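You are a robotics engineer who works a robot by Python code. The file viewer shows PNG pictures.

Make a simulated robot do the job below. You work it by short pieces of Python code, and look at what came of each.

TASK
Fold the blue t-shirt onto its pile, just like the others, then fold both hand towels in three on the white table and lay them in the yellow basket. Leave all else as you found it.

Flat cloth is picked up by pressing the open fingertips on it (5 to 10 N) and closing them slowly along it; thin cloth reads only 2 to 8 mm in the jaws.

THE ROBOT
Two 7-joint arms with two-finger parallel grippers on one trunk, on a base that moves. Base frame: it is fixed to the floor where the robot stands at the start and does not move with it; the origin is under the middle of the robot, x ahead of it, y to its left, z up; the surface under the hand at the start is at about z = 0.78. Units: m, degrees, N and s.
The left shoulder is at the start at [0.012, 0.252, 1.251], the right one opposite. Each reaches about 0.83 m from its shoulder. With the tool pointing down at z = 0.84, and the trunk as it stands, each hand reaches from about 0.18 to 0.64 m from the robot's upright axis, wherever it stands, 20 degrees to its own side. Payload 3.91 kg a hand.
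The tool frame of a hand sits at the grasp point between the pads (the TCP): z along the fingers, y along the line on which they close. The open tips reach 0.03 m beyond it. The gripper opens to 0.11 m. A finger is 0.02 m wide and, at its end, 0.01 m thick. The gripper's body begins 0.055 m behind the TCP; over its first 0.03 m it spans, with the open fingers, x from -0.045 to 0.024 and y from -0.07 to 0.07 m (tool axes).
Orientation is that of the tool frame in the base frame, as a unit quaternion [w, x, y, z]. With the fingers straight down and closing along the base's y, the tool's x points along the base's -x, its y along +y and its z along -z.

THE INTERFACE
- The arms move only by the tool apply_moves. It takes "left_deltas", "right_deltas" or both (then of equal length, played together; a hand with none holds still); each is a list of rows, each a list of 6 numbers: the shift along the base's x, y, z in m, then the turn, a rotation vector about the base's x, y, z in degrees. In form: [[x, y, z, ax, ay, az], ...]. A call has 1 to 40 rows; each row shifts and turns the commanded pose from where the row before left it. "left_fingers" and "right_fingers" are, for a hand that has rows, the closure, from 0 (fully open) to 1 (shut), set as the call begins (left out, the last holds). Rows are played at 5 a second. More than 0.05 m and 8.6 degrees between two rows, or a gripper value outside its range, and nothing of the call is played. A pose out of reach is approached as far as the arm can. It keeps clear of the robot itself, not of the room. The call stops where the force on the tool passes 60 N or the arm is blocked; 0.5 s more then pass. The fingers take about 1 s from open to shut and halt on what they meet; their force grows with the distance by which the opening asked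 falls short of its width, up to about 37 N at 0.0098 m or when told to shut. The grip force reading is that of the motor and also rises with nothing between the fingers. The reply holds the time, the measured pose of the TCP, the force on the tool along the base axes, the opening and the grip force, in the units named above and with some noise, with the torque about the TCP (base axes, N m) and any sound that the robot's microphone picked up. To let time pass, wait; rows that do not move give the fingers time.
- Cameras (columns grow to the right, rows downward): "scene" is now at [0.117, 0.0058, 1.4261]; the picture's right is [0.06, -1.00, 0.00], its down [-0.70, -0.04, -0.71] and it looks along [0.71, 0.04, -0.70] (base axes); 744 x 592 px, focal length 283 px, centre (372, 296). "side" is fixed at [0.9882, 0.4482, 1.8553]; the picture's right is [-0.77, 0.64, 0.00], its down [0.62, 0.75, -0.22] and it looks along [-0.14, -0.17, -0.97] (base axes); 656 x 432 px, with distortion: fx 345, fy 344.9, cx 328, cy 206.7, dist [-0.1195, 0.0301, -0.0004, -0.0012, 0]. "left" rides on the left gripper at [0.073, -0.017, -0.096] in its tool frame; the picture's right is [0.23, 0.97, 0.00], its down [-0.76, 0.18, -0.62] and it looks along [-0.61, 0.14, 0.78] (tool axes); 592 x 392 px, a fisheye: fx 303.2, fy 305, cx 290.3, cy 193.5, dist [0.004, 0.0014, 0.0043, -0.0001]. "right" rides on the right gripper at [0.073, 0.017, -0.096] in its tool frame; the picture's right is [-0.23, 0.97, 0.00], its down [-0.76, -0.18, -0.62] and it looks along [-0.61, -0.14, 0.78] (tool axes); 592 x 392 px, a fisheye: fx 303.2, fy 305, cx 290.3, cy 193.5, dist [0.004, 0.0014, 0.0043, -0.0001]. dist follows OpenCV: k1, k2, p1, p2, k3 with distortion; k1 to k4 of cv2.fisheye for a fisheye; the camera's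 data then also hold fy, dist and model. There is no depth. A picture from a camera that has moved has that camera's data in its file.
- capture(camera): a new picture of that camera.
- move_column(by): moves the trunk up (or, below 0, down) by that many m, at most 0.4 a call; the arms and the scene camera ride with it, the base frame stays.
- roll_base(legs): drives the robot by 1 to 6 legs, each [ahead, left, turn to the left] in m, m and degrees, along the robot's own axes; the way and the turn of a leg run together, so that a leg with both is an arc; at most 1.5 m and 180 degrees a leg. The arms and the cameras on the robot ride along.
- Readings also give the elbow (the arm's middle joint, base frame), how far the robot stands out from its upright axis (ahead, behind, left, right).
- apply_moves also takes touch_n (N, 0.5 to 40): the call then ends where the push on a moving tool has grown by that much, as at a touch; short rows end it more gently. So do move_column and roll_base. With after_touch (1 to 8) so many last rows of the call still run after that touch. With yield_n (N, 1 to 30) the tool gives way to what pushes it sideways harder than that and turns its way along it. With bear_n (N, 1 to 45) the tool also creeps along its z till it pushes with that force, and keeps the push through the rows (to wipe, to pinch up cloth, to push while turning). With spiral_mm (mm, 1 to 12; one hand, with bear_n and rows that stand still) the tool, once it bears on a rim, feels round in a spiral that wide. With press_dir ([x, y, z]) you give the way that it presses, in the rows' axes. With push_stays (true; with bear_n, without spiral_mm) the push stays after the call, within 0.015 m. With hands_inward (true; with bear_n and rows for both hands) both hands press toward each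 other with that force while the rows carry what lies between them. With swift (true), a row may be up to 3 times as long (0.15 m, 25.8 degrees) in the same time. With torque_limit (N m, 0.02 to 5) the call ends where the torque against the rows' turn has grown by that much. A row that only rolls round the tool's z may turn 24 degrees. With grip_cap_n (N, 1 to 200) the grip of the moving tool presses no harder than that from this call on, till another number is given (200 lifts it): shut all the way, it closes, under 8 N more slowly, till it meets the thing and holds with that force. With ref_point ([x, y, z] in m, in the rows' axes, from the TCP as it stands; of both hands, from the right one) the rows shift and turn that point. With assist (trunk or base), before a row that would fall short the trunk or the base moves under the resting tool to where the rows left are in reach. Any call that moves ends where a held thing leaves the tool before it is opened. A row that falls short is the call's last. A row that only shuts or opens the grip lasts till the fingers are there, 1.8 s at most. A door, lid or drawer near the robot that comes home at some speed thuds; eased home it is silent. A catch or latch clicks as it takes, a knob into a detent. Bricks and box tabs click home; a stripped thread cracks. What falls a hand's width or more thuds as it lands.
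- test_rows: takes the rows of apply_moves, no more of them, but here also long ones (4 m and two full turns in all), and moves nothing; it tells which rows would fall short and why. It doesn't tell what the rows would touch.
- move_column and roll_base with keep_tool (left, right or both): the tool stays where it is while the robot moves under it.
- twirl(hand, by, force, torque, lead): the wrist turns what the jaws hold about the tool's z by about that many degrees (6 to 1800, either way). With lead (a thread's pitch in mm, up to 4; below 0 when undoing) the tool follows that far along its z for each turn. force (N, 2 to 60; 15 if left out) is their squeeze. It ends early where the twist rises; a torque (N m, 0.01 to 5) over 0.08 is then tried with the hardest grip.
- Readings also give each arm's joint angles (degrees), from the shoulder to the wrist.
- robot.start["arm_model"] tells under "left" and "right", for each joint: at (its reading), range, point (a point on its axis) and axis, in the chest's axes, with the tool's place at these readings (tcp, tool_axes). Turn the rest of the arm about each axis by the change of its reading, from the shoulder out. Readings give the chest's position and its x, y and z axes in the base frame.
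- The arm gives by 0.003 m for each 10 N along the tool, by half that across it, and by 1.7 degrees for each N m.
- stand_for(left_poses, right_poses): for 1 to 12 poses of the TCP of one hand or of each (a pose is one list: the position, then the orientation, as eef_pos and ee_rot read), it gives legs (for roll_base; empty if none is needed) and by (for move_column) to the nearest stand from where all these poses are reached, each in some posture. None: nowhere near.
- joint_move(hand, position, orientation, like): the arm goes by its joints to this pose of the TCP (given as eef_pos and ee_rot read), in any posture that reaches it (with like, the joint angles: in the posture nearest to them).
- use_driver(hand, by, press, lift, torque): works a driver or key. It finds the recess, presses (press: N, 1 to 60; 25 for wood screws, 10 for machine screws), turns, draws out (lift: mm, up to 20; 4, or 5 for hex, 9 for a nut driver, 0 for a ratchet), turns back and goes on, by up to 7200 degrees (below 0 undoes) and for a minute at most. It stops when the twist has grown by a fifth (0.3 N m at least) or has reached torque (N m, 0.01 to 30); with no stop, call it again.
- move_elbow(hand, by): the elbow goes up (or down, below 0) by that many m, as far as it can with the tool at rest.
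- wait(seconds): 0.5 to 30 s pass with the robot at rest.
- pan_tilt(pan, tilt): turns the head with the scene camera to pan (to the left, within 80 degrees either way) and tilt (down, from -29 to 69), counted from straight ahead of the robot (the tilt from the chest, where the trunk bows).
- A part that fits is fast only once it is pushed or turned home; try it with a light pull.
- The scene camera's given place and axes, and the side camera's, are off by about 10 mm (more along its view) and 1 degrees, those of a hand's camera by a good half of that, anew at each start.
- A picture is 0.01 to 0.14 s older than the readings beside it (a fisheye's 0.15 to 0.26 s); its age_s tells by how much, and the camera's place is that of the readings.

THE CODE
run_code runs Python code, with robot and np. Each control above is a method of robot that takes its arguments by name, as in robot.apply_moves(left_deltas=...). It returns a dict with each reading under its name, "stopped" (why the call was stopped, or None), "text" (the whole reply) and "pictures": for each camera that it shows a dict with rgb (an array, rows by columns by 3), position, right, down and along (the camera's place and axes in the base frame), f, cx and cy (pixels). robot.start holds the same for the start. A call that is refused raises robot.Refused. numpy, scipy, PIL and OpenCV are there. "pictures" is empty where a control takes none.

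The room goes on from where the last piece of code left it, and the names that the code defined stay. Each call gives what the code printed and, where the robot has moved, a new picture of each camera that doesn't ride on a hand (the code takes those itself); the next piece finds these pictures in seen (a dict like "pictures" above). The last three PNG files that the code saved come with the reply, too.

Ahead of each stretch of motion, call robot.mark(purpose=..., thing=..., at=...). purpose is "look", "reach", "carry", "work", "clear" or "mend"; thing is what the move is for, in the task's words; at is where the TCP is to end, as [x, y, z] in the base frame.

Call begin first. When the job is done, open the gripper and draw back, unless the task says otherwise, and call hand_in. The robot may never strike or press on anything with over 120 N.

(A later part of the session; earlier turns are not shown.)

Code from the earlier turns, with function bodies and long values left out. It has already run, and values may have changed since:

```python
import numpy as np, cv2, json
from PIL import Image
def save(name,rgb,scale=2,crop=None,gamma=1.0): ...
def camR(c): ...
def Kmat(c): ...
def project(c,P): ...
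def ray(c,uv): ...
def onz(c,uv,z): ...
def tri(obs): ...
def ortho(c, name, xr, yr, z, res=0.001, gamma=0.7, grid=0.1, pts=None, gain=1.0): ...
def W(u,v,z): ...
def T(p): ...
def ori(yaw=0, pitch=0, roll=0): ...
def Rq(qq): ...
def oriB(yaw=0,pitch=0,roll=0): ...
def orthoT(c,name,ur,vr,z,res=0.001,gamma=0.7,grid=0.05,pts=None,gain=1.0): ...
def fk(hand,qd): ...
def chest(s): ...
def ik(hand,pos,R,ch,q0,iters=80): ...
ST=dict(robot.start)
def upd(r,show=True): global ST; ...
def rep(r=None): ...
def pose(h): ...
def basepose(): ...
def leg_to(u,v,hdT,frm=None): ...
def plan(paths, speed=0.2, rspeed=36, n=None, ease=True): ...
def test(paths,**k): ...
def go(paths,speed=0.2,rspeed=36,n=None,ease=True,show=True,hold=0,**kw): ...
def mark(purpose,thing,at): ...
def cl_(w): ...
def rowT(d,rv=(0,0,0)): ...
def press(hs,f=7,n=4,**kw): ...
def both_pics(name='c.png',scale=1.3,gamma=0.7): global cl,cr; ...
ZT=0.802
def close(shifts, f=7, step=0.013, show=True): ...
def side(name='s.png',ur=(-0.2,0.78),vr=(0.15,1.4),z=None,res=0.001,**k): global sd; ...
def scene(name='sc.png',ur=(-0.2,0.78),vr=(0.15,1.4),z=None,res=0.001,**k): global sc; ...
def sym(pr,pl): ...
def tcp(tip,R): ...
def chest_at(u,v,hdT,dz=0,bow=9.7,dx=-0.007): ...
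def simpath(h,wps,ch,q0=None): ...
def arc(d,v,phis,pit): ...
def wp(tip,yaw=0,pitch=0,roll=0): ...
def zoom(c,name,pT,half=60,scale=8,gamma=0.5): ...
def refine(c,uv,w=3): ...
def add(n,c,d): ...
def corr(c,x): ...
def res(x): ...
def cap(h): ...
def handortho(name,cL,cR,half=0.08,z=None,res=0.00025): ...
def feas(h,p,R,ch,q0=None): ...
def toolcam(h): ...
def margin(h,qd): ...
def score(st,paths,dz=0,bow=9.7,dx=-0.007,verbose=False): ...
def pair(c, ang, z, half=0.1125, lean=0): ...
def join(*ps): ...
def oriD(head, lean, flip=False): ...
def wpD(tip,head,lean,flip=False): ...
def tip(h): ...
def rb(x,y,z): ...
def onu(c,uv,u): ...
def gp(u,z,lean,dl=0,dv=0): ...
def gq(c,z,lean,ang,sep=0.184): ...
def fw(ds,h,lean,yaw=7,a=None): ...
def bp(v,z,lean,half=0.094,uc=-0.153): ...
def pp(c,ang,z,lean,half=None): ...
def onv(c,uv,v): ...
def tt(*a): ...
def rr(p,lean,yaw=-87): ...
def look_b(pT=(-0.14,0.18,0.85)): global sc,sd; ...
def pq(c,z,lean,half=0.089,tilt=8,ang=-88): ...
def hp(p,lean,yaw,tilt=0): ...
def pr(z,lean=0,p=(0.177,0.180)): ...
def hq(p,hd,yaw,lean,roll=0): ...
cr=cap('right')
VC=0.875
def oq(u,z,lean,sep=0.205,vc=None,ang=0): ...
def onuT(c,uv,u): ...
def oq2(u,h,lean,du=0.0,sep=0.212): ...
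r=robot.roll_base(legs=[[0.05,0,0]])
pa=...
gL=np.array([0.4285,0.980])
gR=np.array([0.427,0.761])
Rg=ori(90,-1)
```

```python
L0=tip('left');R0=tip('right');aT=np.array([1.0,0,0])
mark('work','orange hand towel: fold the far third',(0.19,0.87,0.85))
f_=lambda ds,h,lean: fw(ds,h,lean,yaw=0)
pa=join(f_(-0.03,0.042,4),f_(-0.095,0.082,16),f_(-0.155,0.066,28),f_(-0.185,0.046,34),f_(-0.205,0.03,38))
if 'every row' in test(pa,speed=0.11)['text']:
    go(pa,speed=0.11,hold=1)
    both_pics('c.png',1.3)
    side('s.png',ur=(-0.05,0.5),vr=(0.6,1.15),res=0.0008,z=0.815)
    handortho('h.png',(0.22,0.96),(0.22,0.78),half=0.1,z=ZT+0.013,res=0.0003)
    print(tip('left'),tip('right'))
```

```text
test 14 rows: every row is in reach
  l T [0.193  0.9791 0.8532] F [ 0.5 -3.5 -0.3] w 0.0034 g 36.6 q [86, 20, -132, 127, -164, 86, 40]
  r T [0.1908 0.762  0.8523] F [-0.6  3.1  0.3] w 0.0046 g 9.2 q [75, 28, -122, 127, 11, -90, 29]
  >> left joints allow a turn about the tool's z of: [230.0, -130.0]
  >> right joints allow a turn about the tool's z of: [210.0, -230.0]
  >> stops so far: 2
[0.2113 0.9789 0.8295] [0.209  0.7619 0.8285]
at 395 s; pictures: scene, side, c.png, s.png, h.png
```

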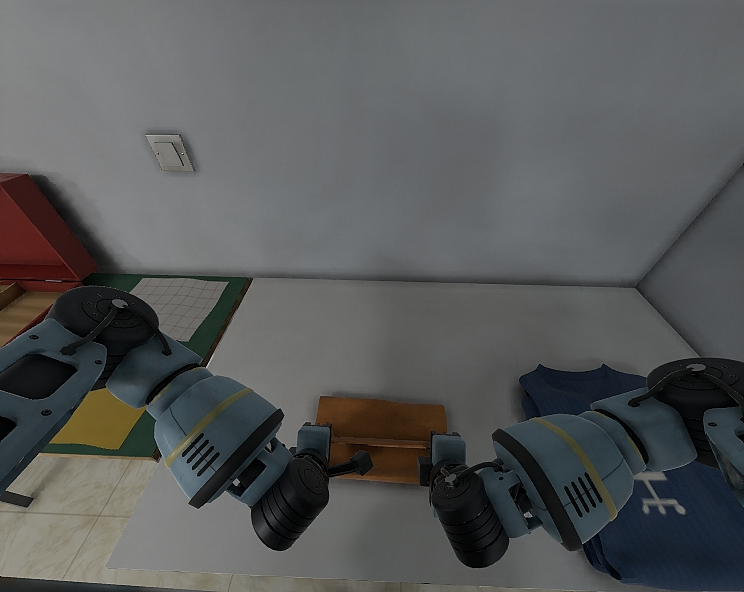

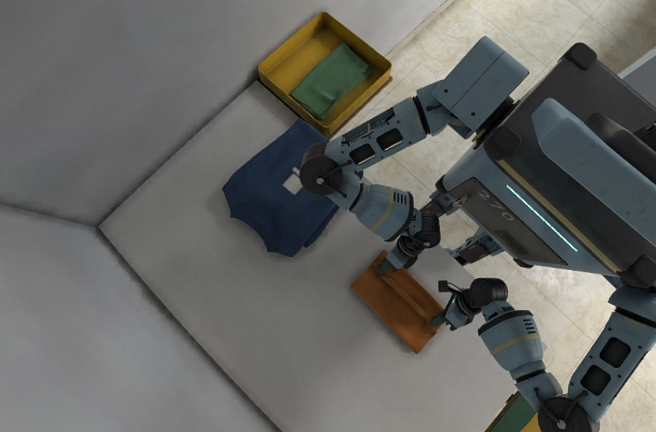

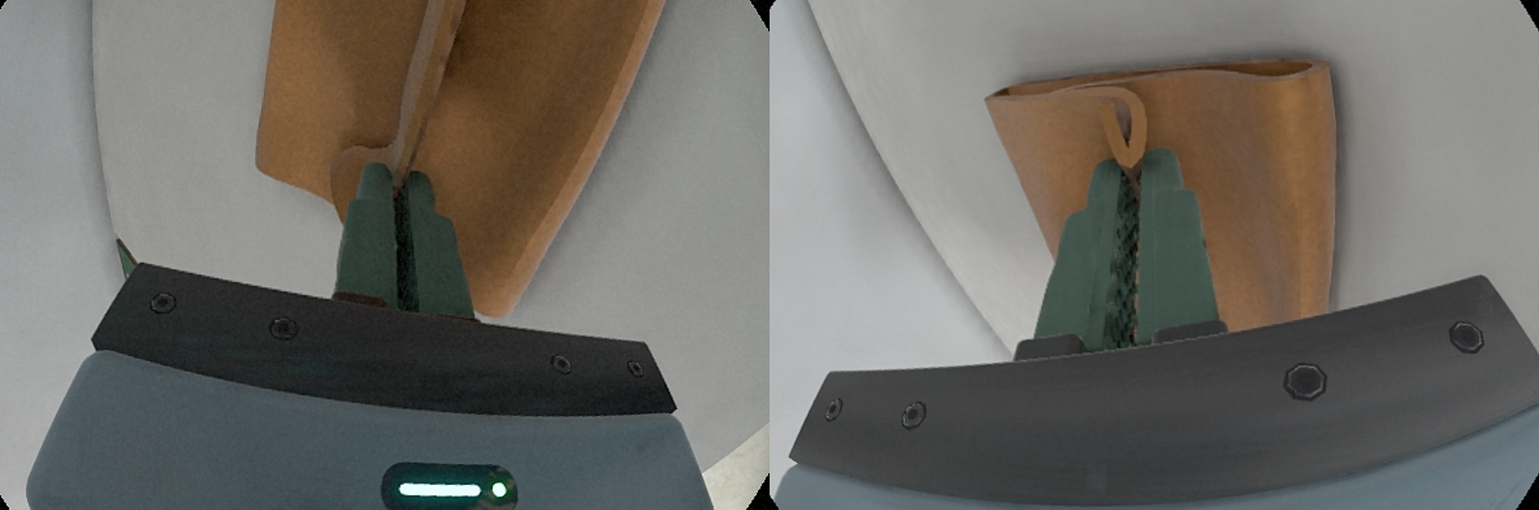

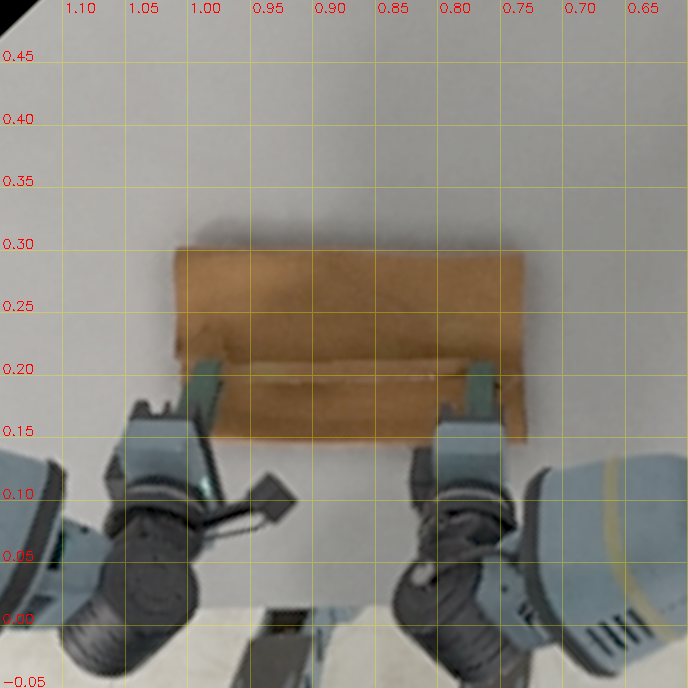

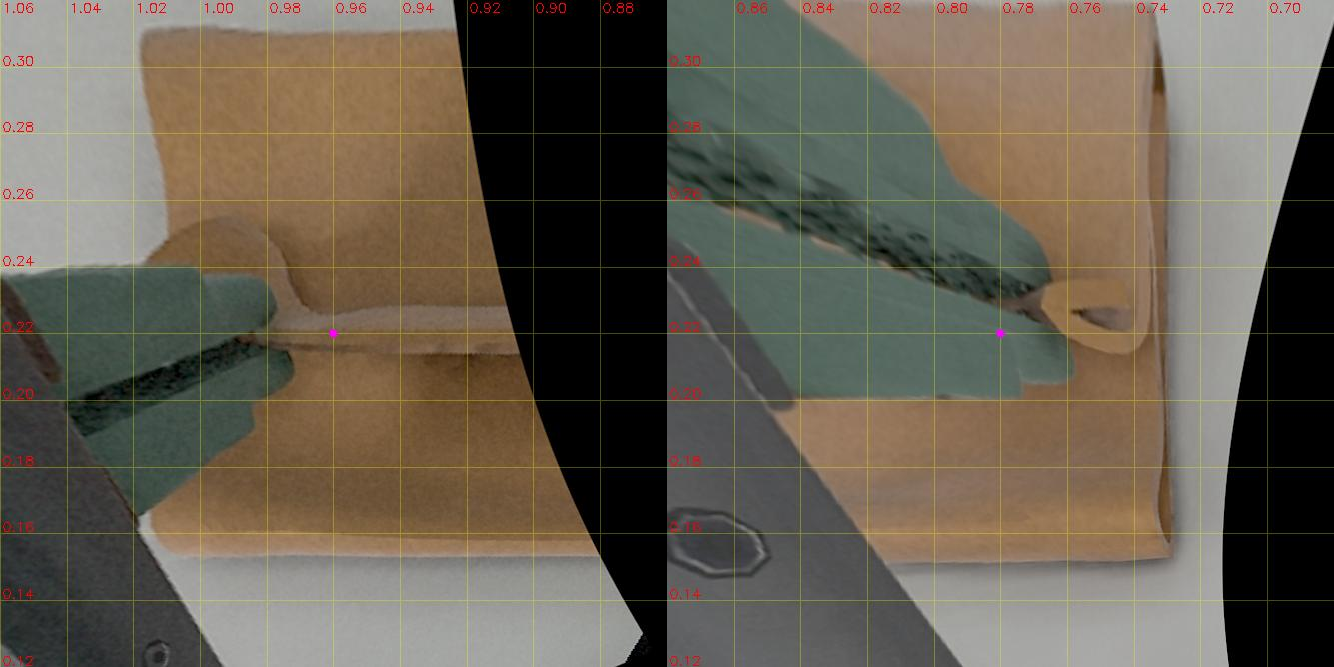

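```python
go({h:[w] for h,w in f_(-0.213,0.024,35).items()},n=2,ease=False,show=False)
mark('clear','orange hand towel',(0.16,0.87,0.9))
r=robot.apply_moves(left_deltas=[[0]*6]*2,right_deltas=[[0]*6]*2,left_fingers=cl_(0.024),right_fingers=cl_(0.024)); upd(r,False)
pa=join(f_(-0.234,0.027,29),f_(-0.254,0.037,21),f_(-0.254,0.07,10))
if 'every row' in test(pa,speed=0.09)['text']:
    go(pa,speed=0.09)
    both_pics('c.png',1.3)
    side('s.png',ur=(-0.05,0.5),vr=(0.6,1.15),res=0.0008,z=0.812)
    handortho('h.png',(0.2,0.96),(0.2,0.79),half=0.1,z=ZT+0.012,res=0.0003)
    print(tip('left'),tip('right'))
```

```text
test 6 rows: every row is in reach
  l T [0.1578 0.9789 0.902 ] F [ 0.1 -0.4 -0.5] w 0.0236 g 0.1 q [96, 26, -122, 131, -126, 72, 24]
  r T [0.1569 0.7633 0.9025] F [-0.4  0.1  0.3] w 0.0236 g 0.0 q [83, 32, -109, 132, 51, -82, 17]
  >> left joints allow a turn about the tool's z of: [220.0, -190.0]
  >> right joints allow a turn about the tool's z of: [190.0, -220.0]
  >> stops so far: 2
[0.1631 0.9788 0.8725] [0.162  0.7634 0.8729]
at 398 s; pictures: scene, side, c.png, s.png, h.png
```

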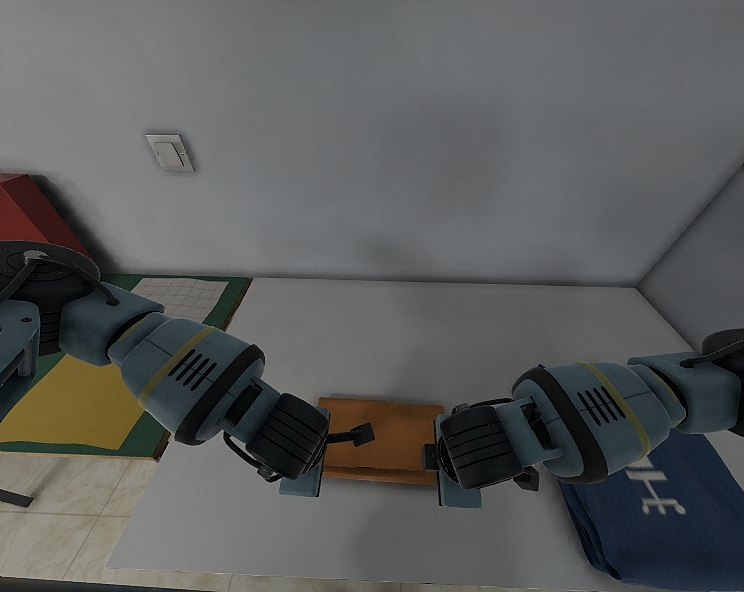

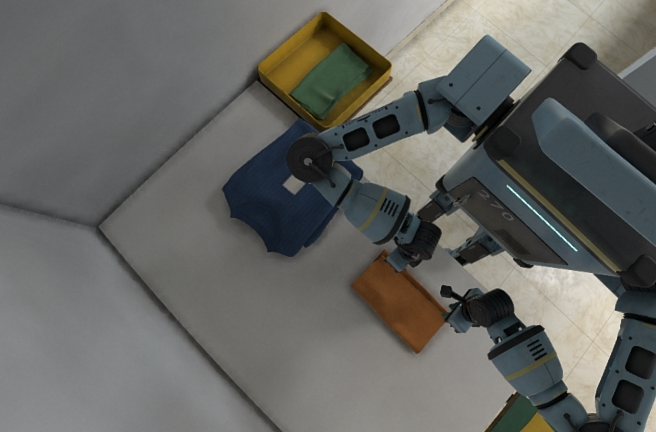

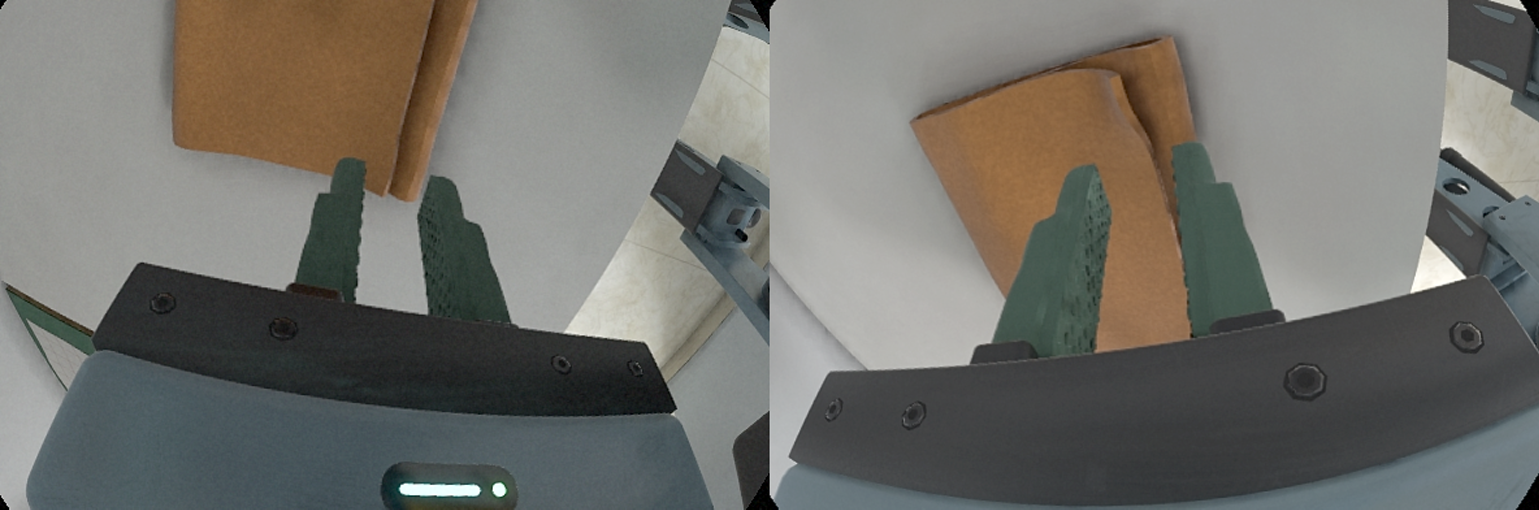

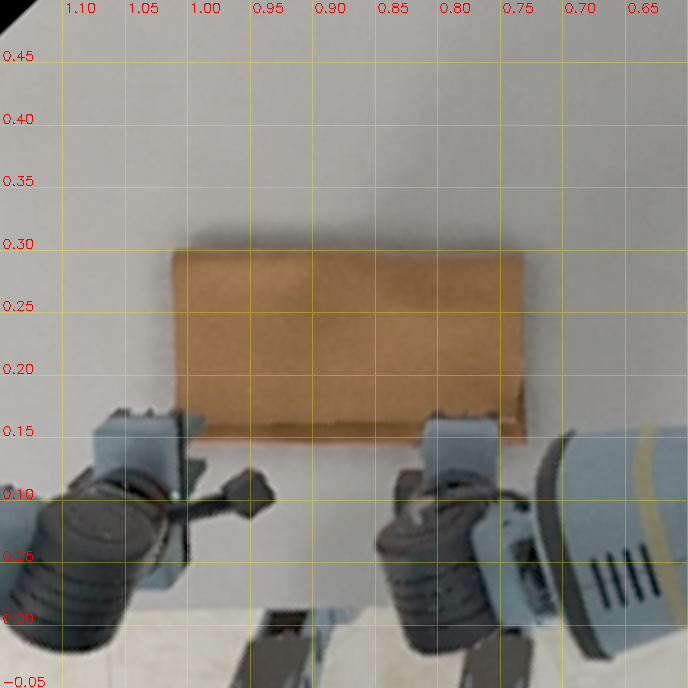

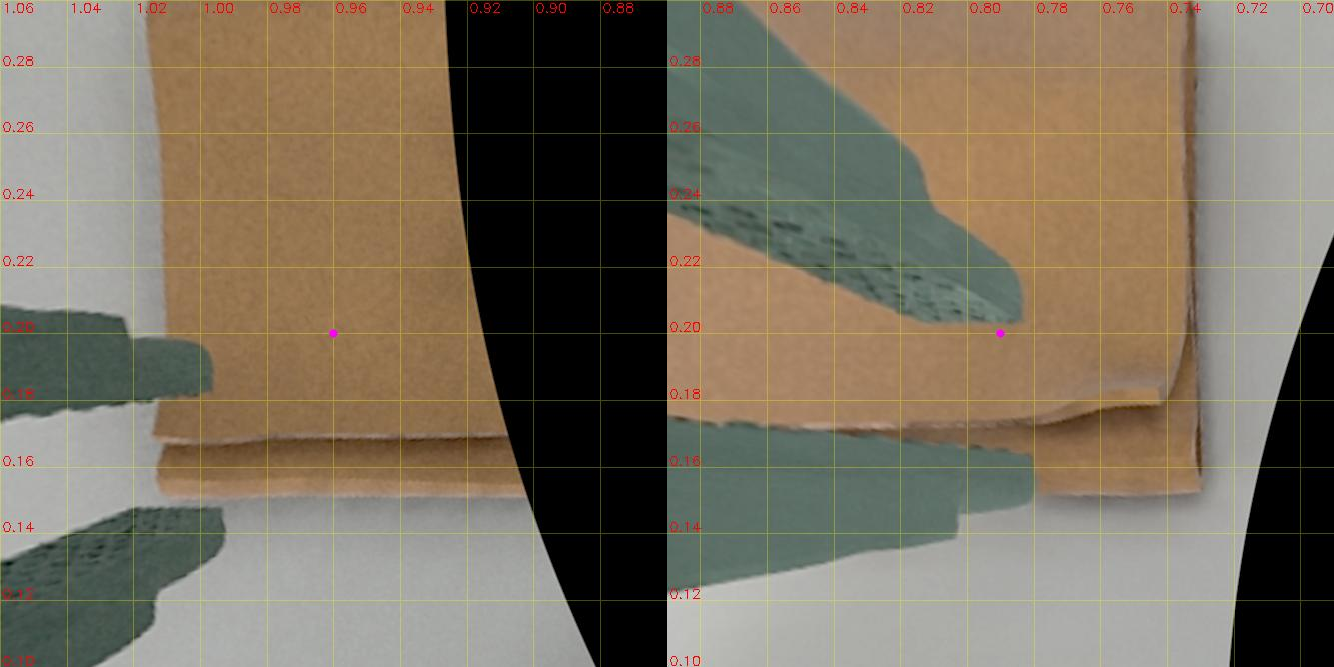

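```python
r=robot.wait(seconds=1.0); upd(r,False)
Rg=ori(90,5)
gL=np.array([0.170,0.967]); gR=np.array([0.171,0.779])
mark('reach','folded orange hand towel',(*gL,0.84))
pa={'left':[(tcp((*gL,ZT+0.03),Rg),Rg)],'right':[(tcp((*gR,ZT+0.03),Rg),Rg)]}
go(pa,speed=0.06,left_fingers=cl_(0.048),right_fingers=cl_(0.05))
both_pics('c.png',1.3)
handortho('h.png',gL,gR,half=0.07,z=ZT+0.012,res=0.00025)
print(tip('left'),tip('right'))
```

```text
l T [0.1678 0.9671 0.8616] F [-0.1 -0.3 -0.3] w 0.0475 g 0.0 q [91, 24, -122, 122, -122, 66, 18]
  r T [0.1682 0.779  0.8614] F [-0.3  0.1  0.5] w 0.0505 g 0.0 q [80, 29, -110, 122, 54, -76, 12]
  >> left joints allow a turn about the tool's z of: [210.0, -210.0]
  >> right joints allow a turn about the tool's z of: [210.0, -210.0]
  >> stops so far: 2
[0.1702 0.9672 0.8317] [0.1707 0.779  0.8315]
at 401 s; pictures: scene, side, c.png, h.png
```

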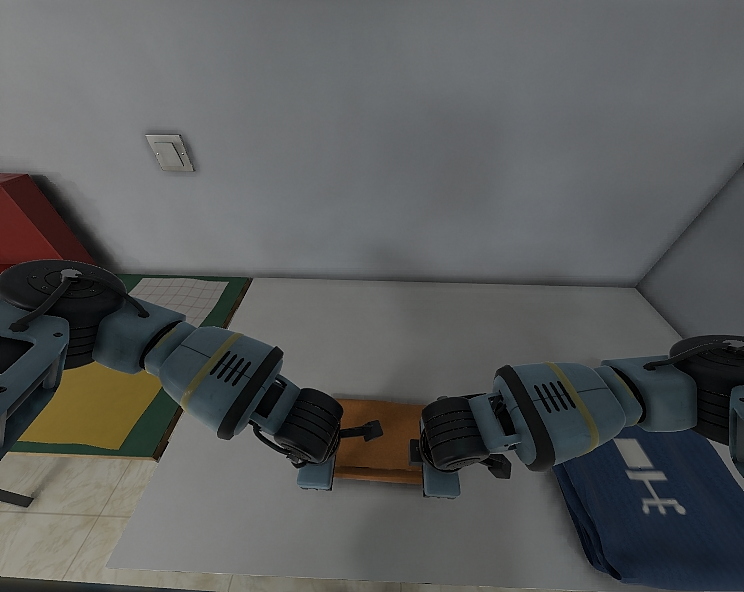

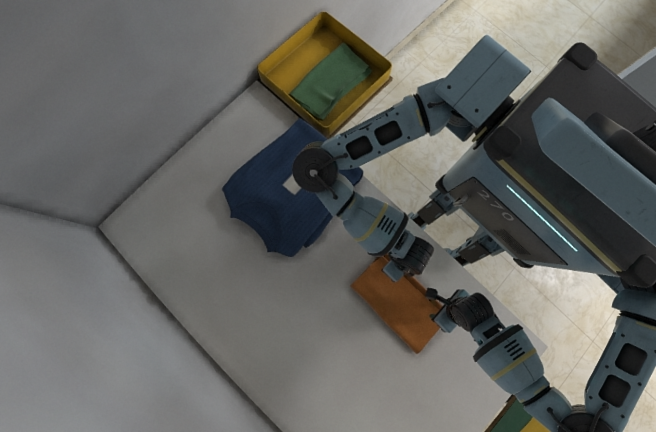

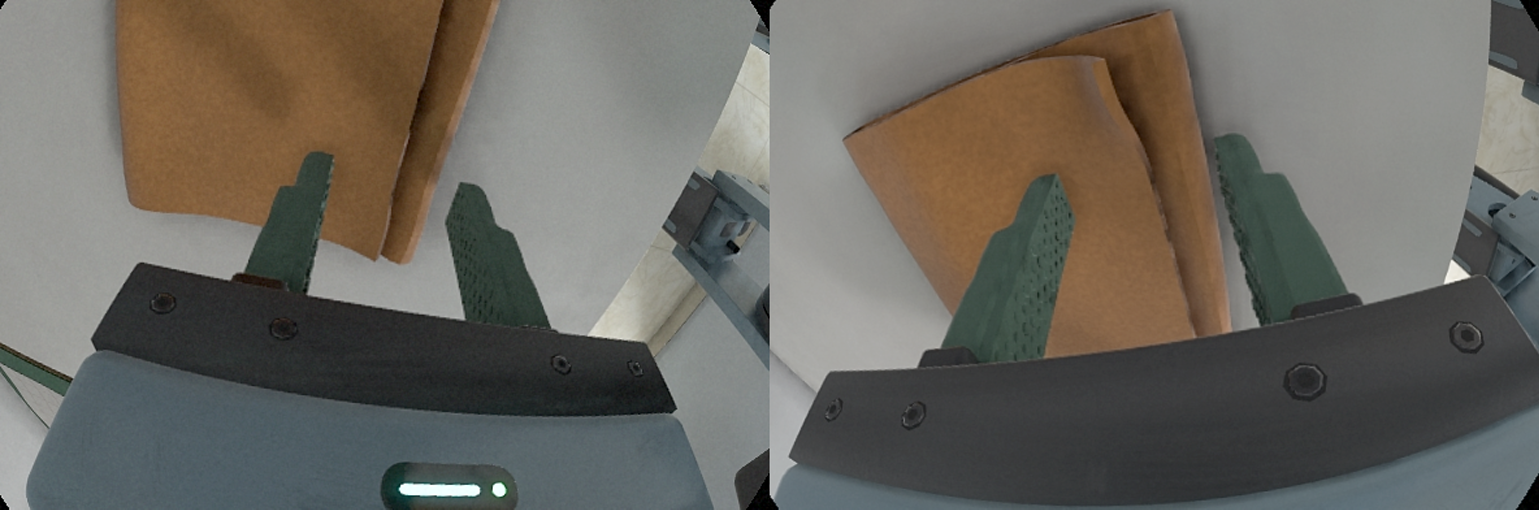

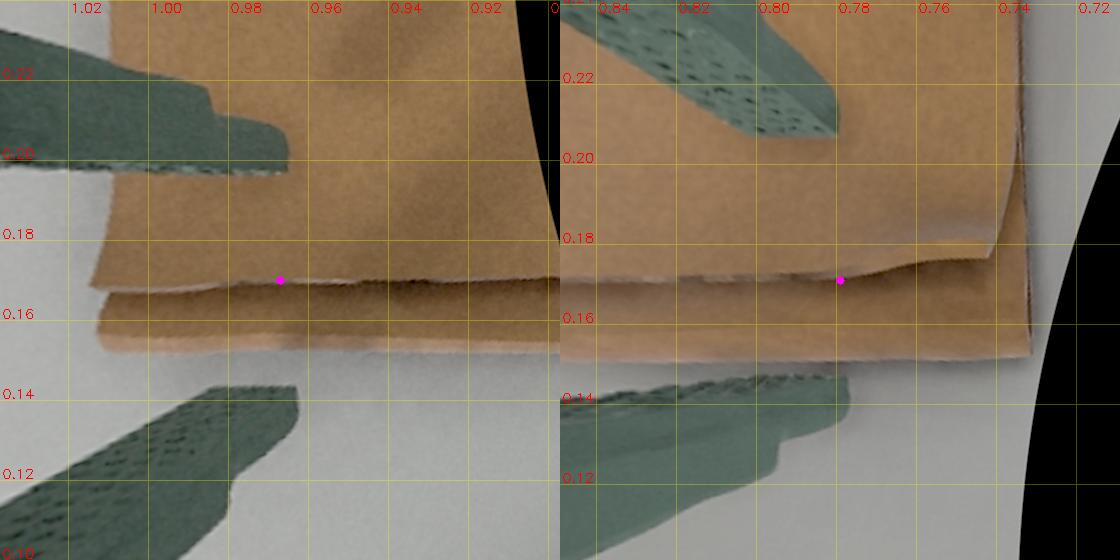

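```python
gR=gR+[-0.0015,0]
go({'left':[(tcp((*gL,ZT+0.010),Rg),Rg)],'right':[(tcp((*gR,ZT+0.010),Rg),Rg)]},speed=0.06,n=2,show=False)
press(['left','right'],n=5)
close({'left':(0.013,0,0),'right':(0.013,0,0)})
both_pics('c.png',1.3)
print(tip('left'),tip('right'))
```

```text
l T [0.1667 0.9672 0.8382] F [-0.5  0.6  5.3] w 0.0475 g 0.3 q [88, 23, -123, 119, -126, 66, 18]
  r T [0.1669 0.779  0.8382] F [ 0.  -0.4  4.5] w 0.0505 g 0.1 q [78, 28, -112, 119, 51, -75, 12]
  >> left joints allow a turn about the tool's z of: [210.0, -210.0]
  >> right joints allow a turn about the tool's z of: [230.0, -210.0]
  >> stops so far: 2
1 403.7 [(0.0357, 6.3, 0.8381), (0.0376, 6.0, 0.8379)] None
2 404.6 [(0.0224, 8.2, 0.8387), (0.0236, 6.2, 0.8386)] None
3 405.3 [(0.0137, 8.7, 0.8388), (0.0133, 6.4, 0.8389)] None
4 406.2 [(0.008, 7.6, 0.8392), (0.008, 6.2, 0.8397)] None
  l T [0.1786 0.9656 0.8392] F [-2.6 -1.1  7.6] w 0.0080 g 36.6 q [89, 23, -123, 117, -124, 65, 16]
  r T [0.1777 0.7804 0.8397] F [-2.1  0.5  6.2] w 0.0080 g 18.4 q [78, 28, -111, 118, 53, -74, 10]
  >> left joints allow a turn about the tool's z of: [200.0, -210.0]
  >> right joints allow a turn about the tool's z of: [230.0, -200.0]
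  >> stops so far: 2
[0.1815 0.9655 0.8093] [0.1804 0.7804 0.8098]
at 406 s; pictures: scene, side, c.png
```

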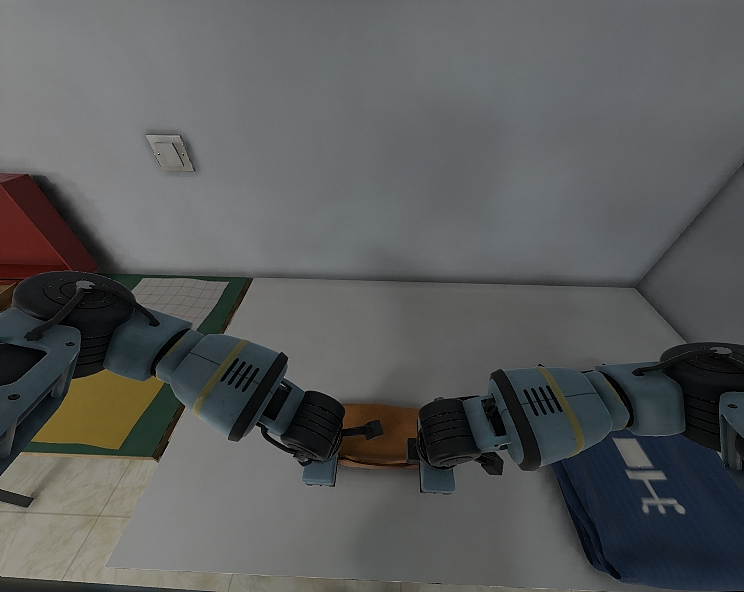

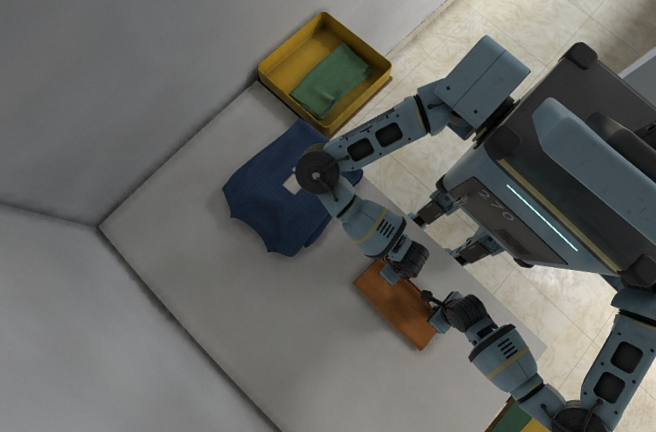

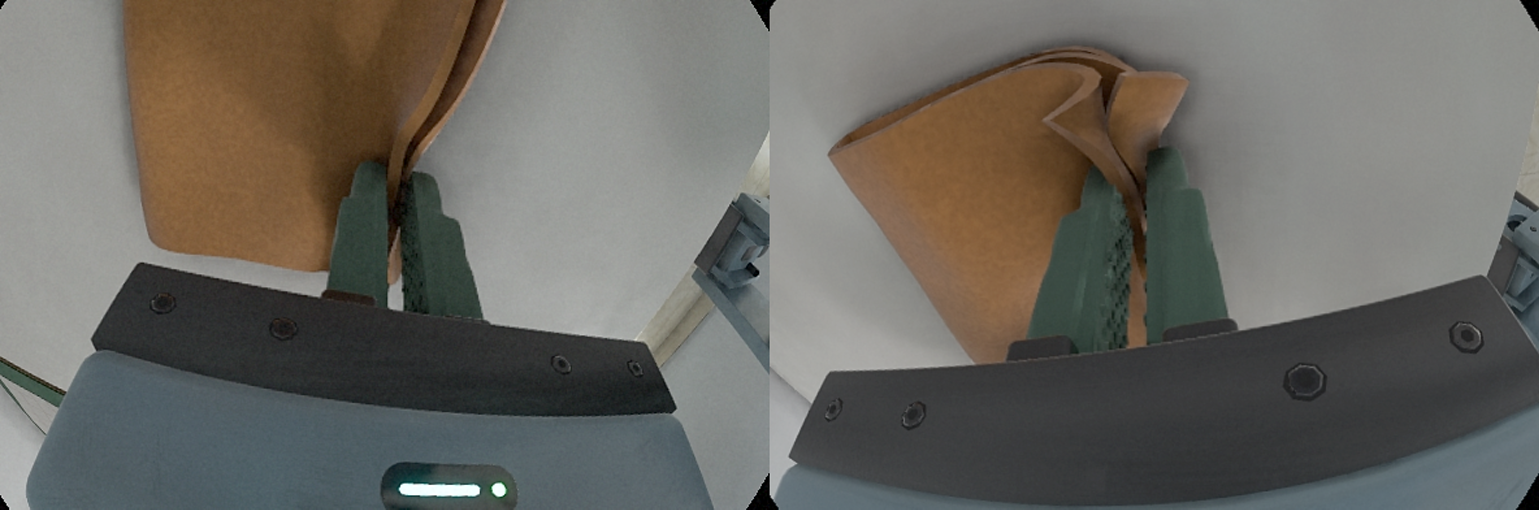

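```python
tl,tr=tip('left'),tip('right')
dd=(tl-tr)[:2]; HALF=np.linalg.norm(dd)/2; A0=np.degrees(np.arctan2(-dd[0],dd[1])); YOFF=0-A0; print(HALF,A0)
c0=(tl+tr)[:2]/2
mark('carry','folded orange hand towel to the yellow basket',(-0.147,0.24,0.86))
pa=join(pp(c0+[0.02,0.0],A0,0.86,7),pp(c0+[0.06,0.0],A0-2,0.94,10),pp(c0+[0.07,-0.01],-8,1.05,12))
r=test(pa,speed=0.14)
if 'every row' in r['text']:
    go(pa,speed=0.14)
    both_pics('c0.png',1.3)
    if min(ST['left_width'],ST['right_width'])>0.005:
        mid=(-0.195,0.80,-24)
        r=robot.roll_base(legs=[leg_to(*mid),leg_to(-0.225,0.67,-70,frm=mid)]); upd(r); print(r['stopped'],basepose())
        both_pics('c.png',1.3)
        sc=cap('scene')
        ims=[]
        for c in (sc,cr):
            orthoT(c,'tmp.jpg',(-0.38,0.08),(-0.06,0.40),0.858,res=0.0008,gamma=0.6); ims.append(np.array(Image.open('tmp.jpg')))
        Image.fromarray(np.hstack(ims)).save('o.png')
        print(tip('left'),tip('right'))
```

```text
0.09254653033576819 -0.3316451934523321
test 11 rows: every row is in reach
  l T [0.2593 0.9568 1.0772] F [-0.2 -0.6 -0.7] w 0.0076 g 35.7 q [116, 29, -105, 121, -94, 75, -6]
  r T [0.2337 0.7711 1.0762] F [-0.5  0.6 -0.1] w 0.0076 g 17.7 q [102, 33, -91, 127, 81, -91, 12]
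  >> left joints allow a turn about the tool's z of: [160.0, -180.0]
  >> right joints allow a turn about the tool's z of: [160.0, -180.0]
  >> stops so far: 2
  l T [-0.0142  0.3396  1.0766] F [-0.9 -0.2 -0.8] w 0.0072 g 33.6 q [116, 29, -105, 121, -94, 75, -6]
  r T [-0.1979  0.3011  1.0764] F [ 0.2  0.5 -0.3] w 0.0072 g 16.5 q [102, 33, -91, 127, 80, -91, 13]
  >> stops so far: 2
None (np.float64(-0.22209076679730108), np.float64(0.6639692397268016), np.float64(-69.9))
[-0.0128  0.3337  1.0472] [-0.1966  0.295   1.0471]
at 415 s; pictures: scene, side, c0.png, c.png, o.png
```

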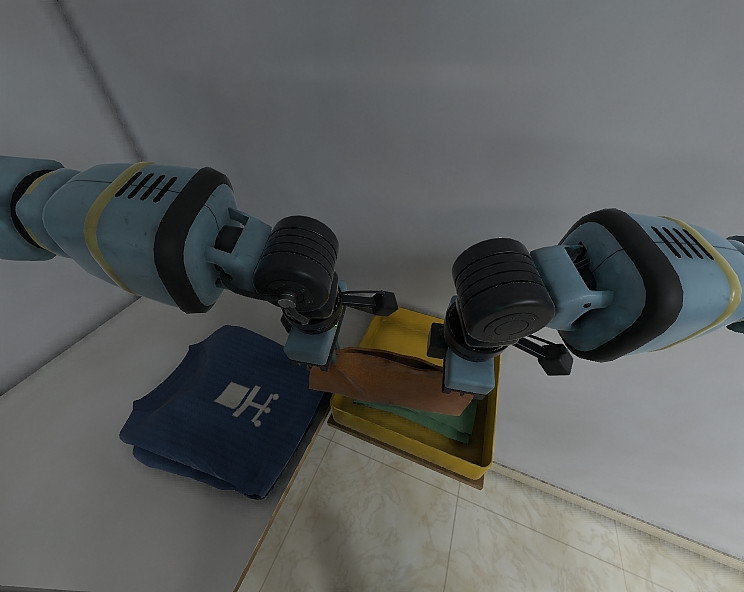

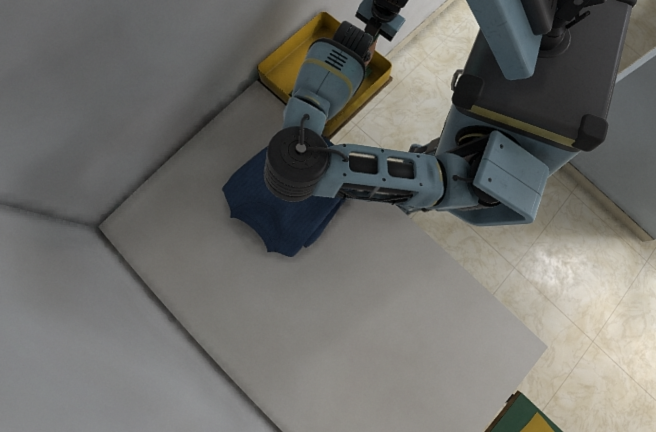

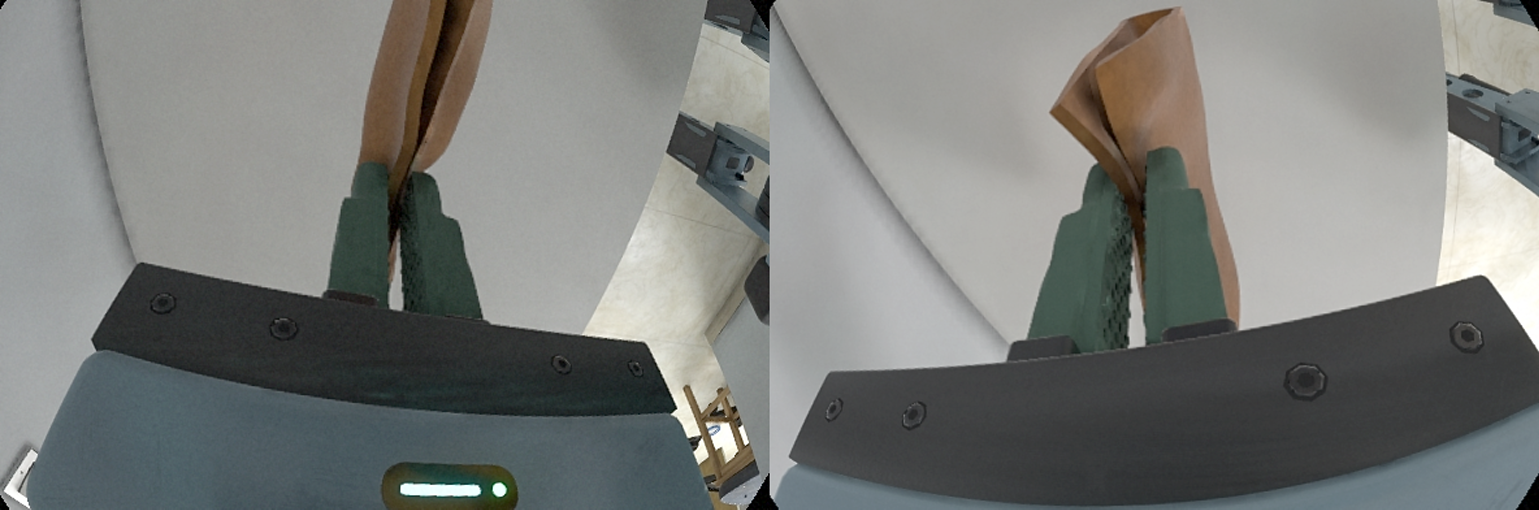

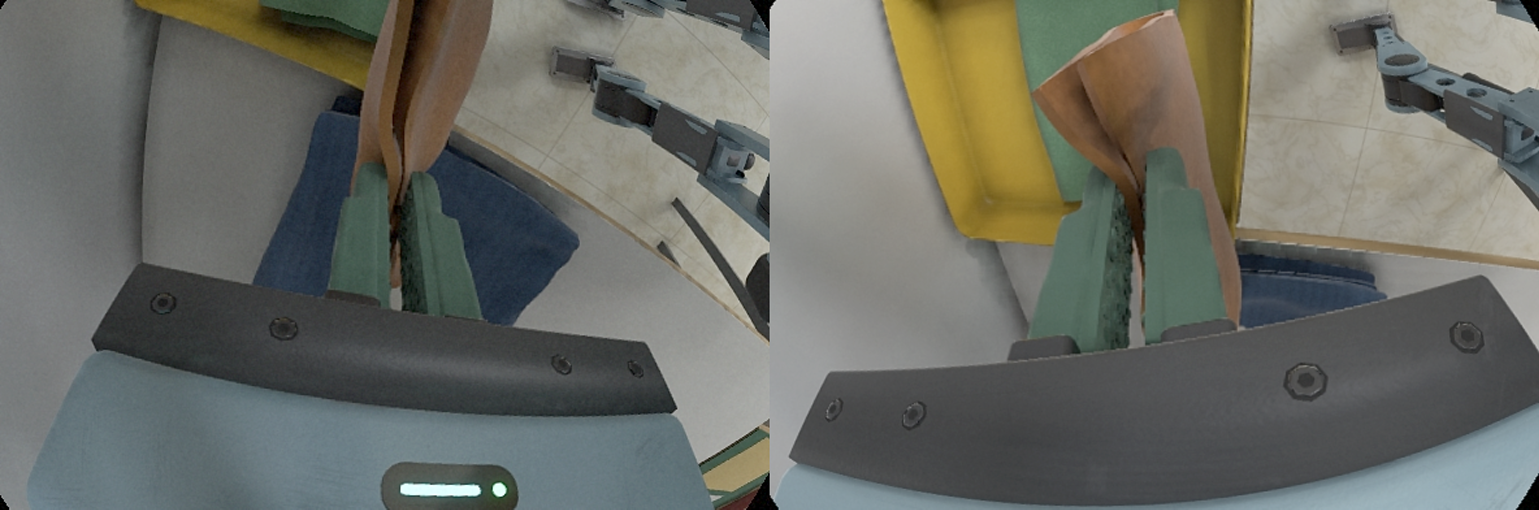

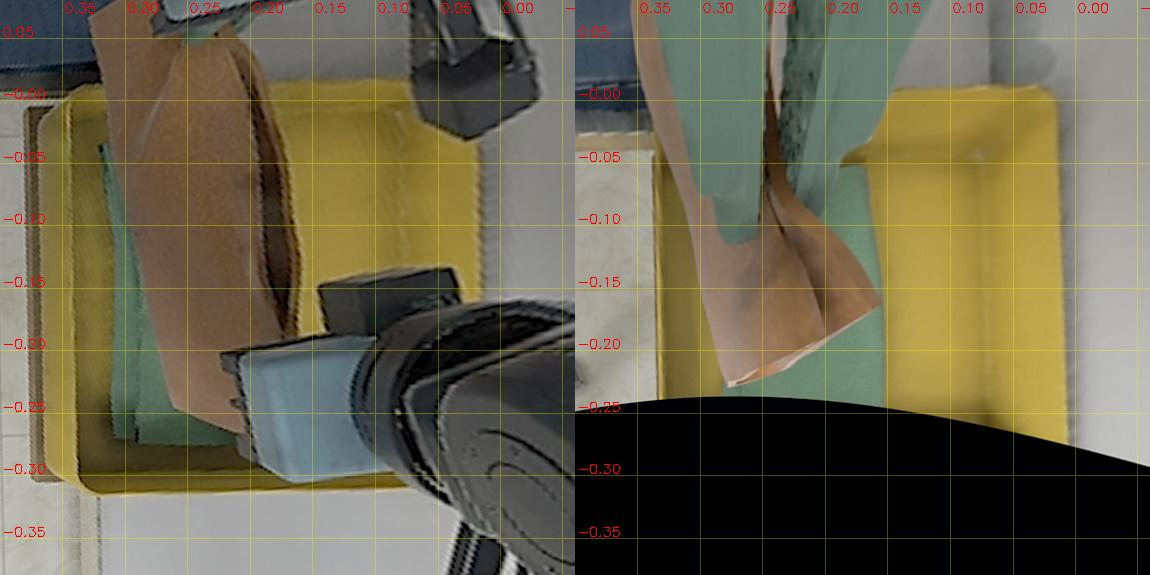

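```python
UB=-0.148
pa=join(pp((-0.14,0.22),-85,1.035,17),pp((UB,0.14),-89,1.0,21),pp((UB,0.122),-89,0.962,22))
if 'every row' in test(pa,speed=0.14)['text']:
    go(pa,speed=0.14,hold=1)
    look_b((-0.15,0.17,0.86))
```

```text
test 10 rows: every row is in reach
  l T [-0.0562  0.1357  0.9901] F [-0.4  0.  -0.6] w 0.0072 g 33.2 q [101, 6, -108, 74, -103, 60, -34]
  r T [-0.2408  0.1313  0.9897] F [-0.2  0.7  0. ] w 0.0072 g 16.6 q [94, 40, -99, 106, 61, -79, 0]
  >> left joints allow a turn about the tool's z of: [130.0, -240.0]
  >> right joints allow a turn about the tool's z of: [240.0, -180.0]
  >> stops so far: 2
[-0.0559  0.1243  0.9623] [-0.2406  0.1201  0.9619]
at 418 s; pictures: scene, side, c.png, z.png
```

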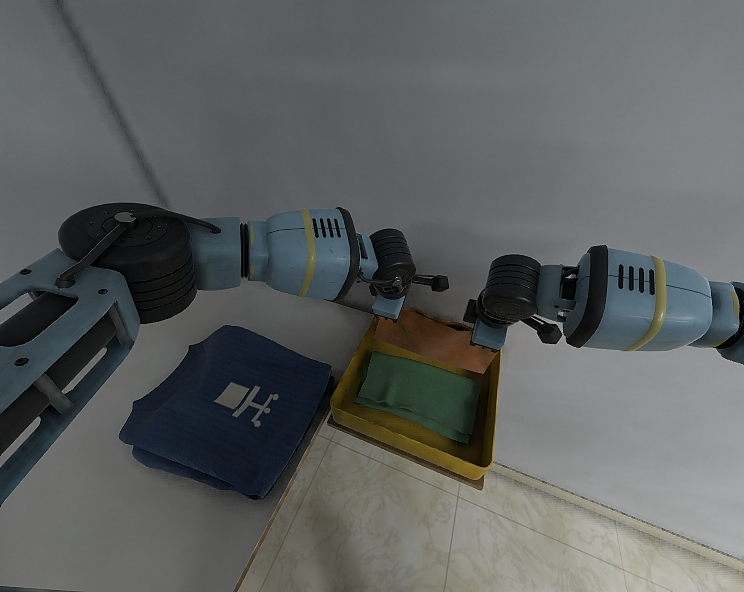

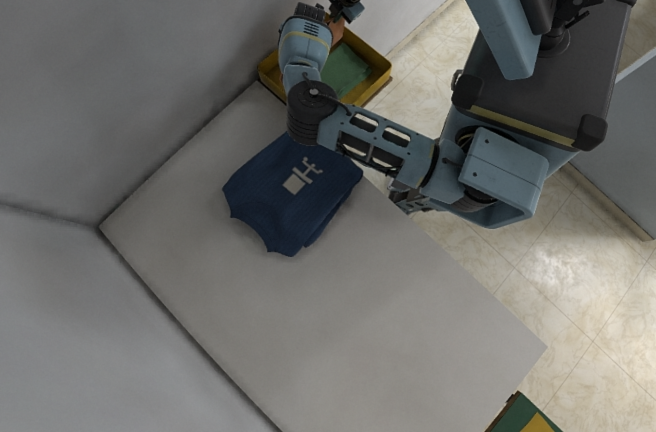

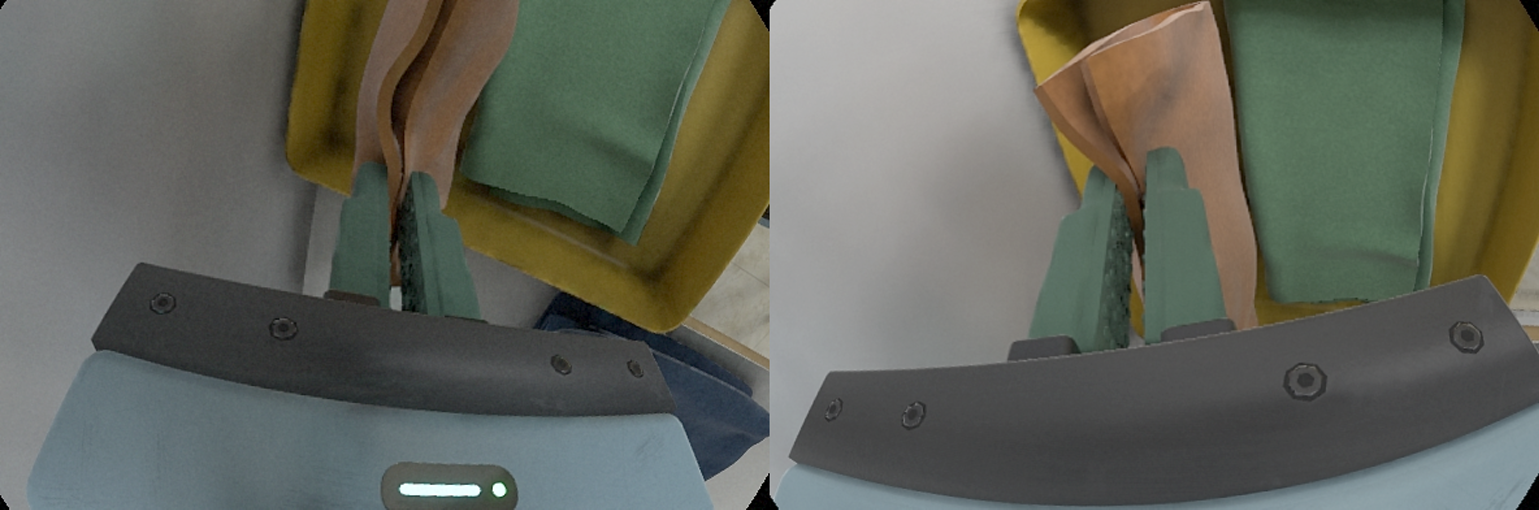

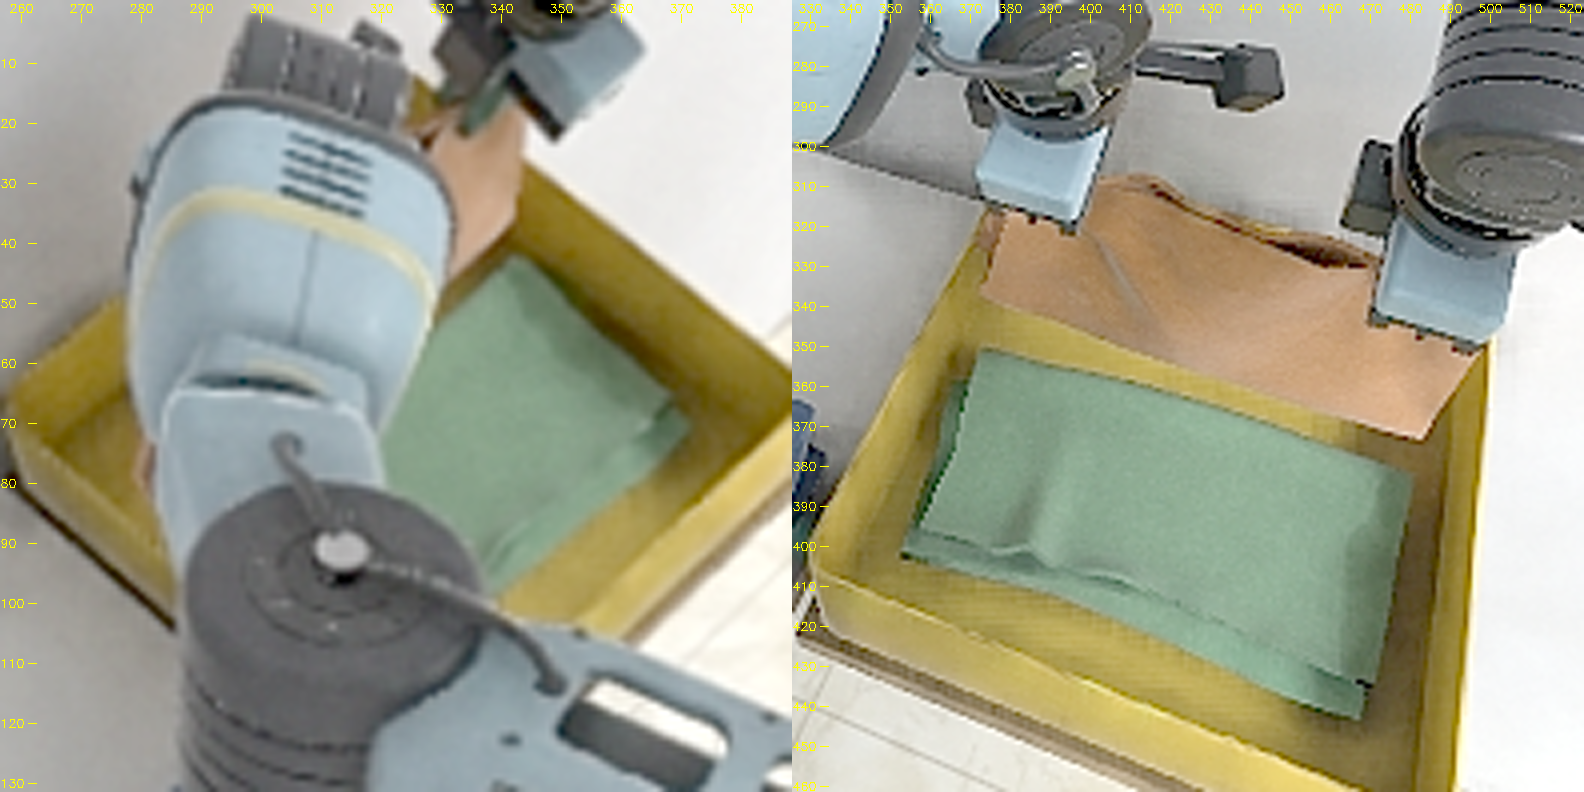

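```python
print(onv(sc,(373,337),0.125).round(3),onv(sc,(483,373),0.125).round(3))
pa=join(pp((UB,0.143),-89,0.94,22),pp((UB,0.182),-89,0.903,22),pp((UB,0.222),-89,0.863,19),pp((UB,0.246),-89,0.829,13))
if 'every row' in test(pa,speed=0.08)['text']:
    go(pa,speed=0.08,hold=1)
    look_b((-0.15,0.17,0.86))
```

```text
[-0.     0.125  0.831] [-0.282  0.125  0.836]
test 13 rows: every row is in reach
  l T [-0.0559  0.2542  0.8584] F [-0.2 -0.2 -0.3] w 0.0068 g 33.1 q [91, 11, -117, 89, -112, 57, -20]
  r T [-0.2402  0.2518  0.8588] F [-0.1  0.5  0.1] w 0.0072 g 16.3 q [79, 37, -105, 112, 50, -76, 14]
  >> left joints allow a turn about the tool's z of: [160.0, -230.0]
  >> right joints allow a turn about the tool's z of: [230.0, -210.0]
  >> stops so far: 2
[-0.0556  0.2475  0.8292] [-0.2402  0.245   0.8296]
at 422 s; pictures: scene, side, c.png, z.png
```

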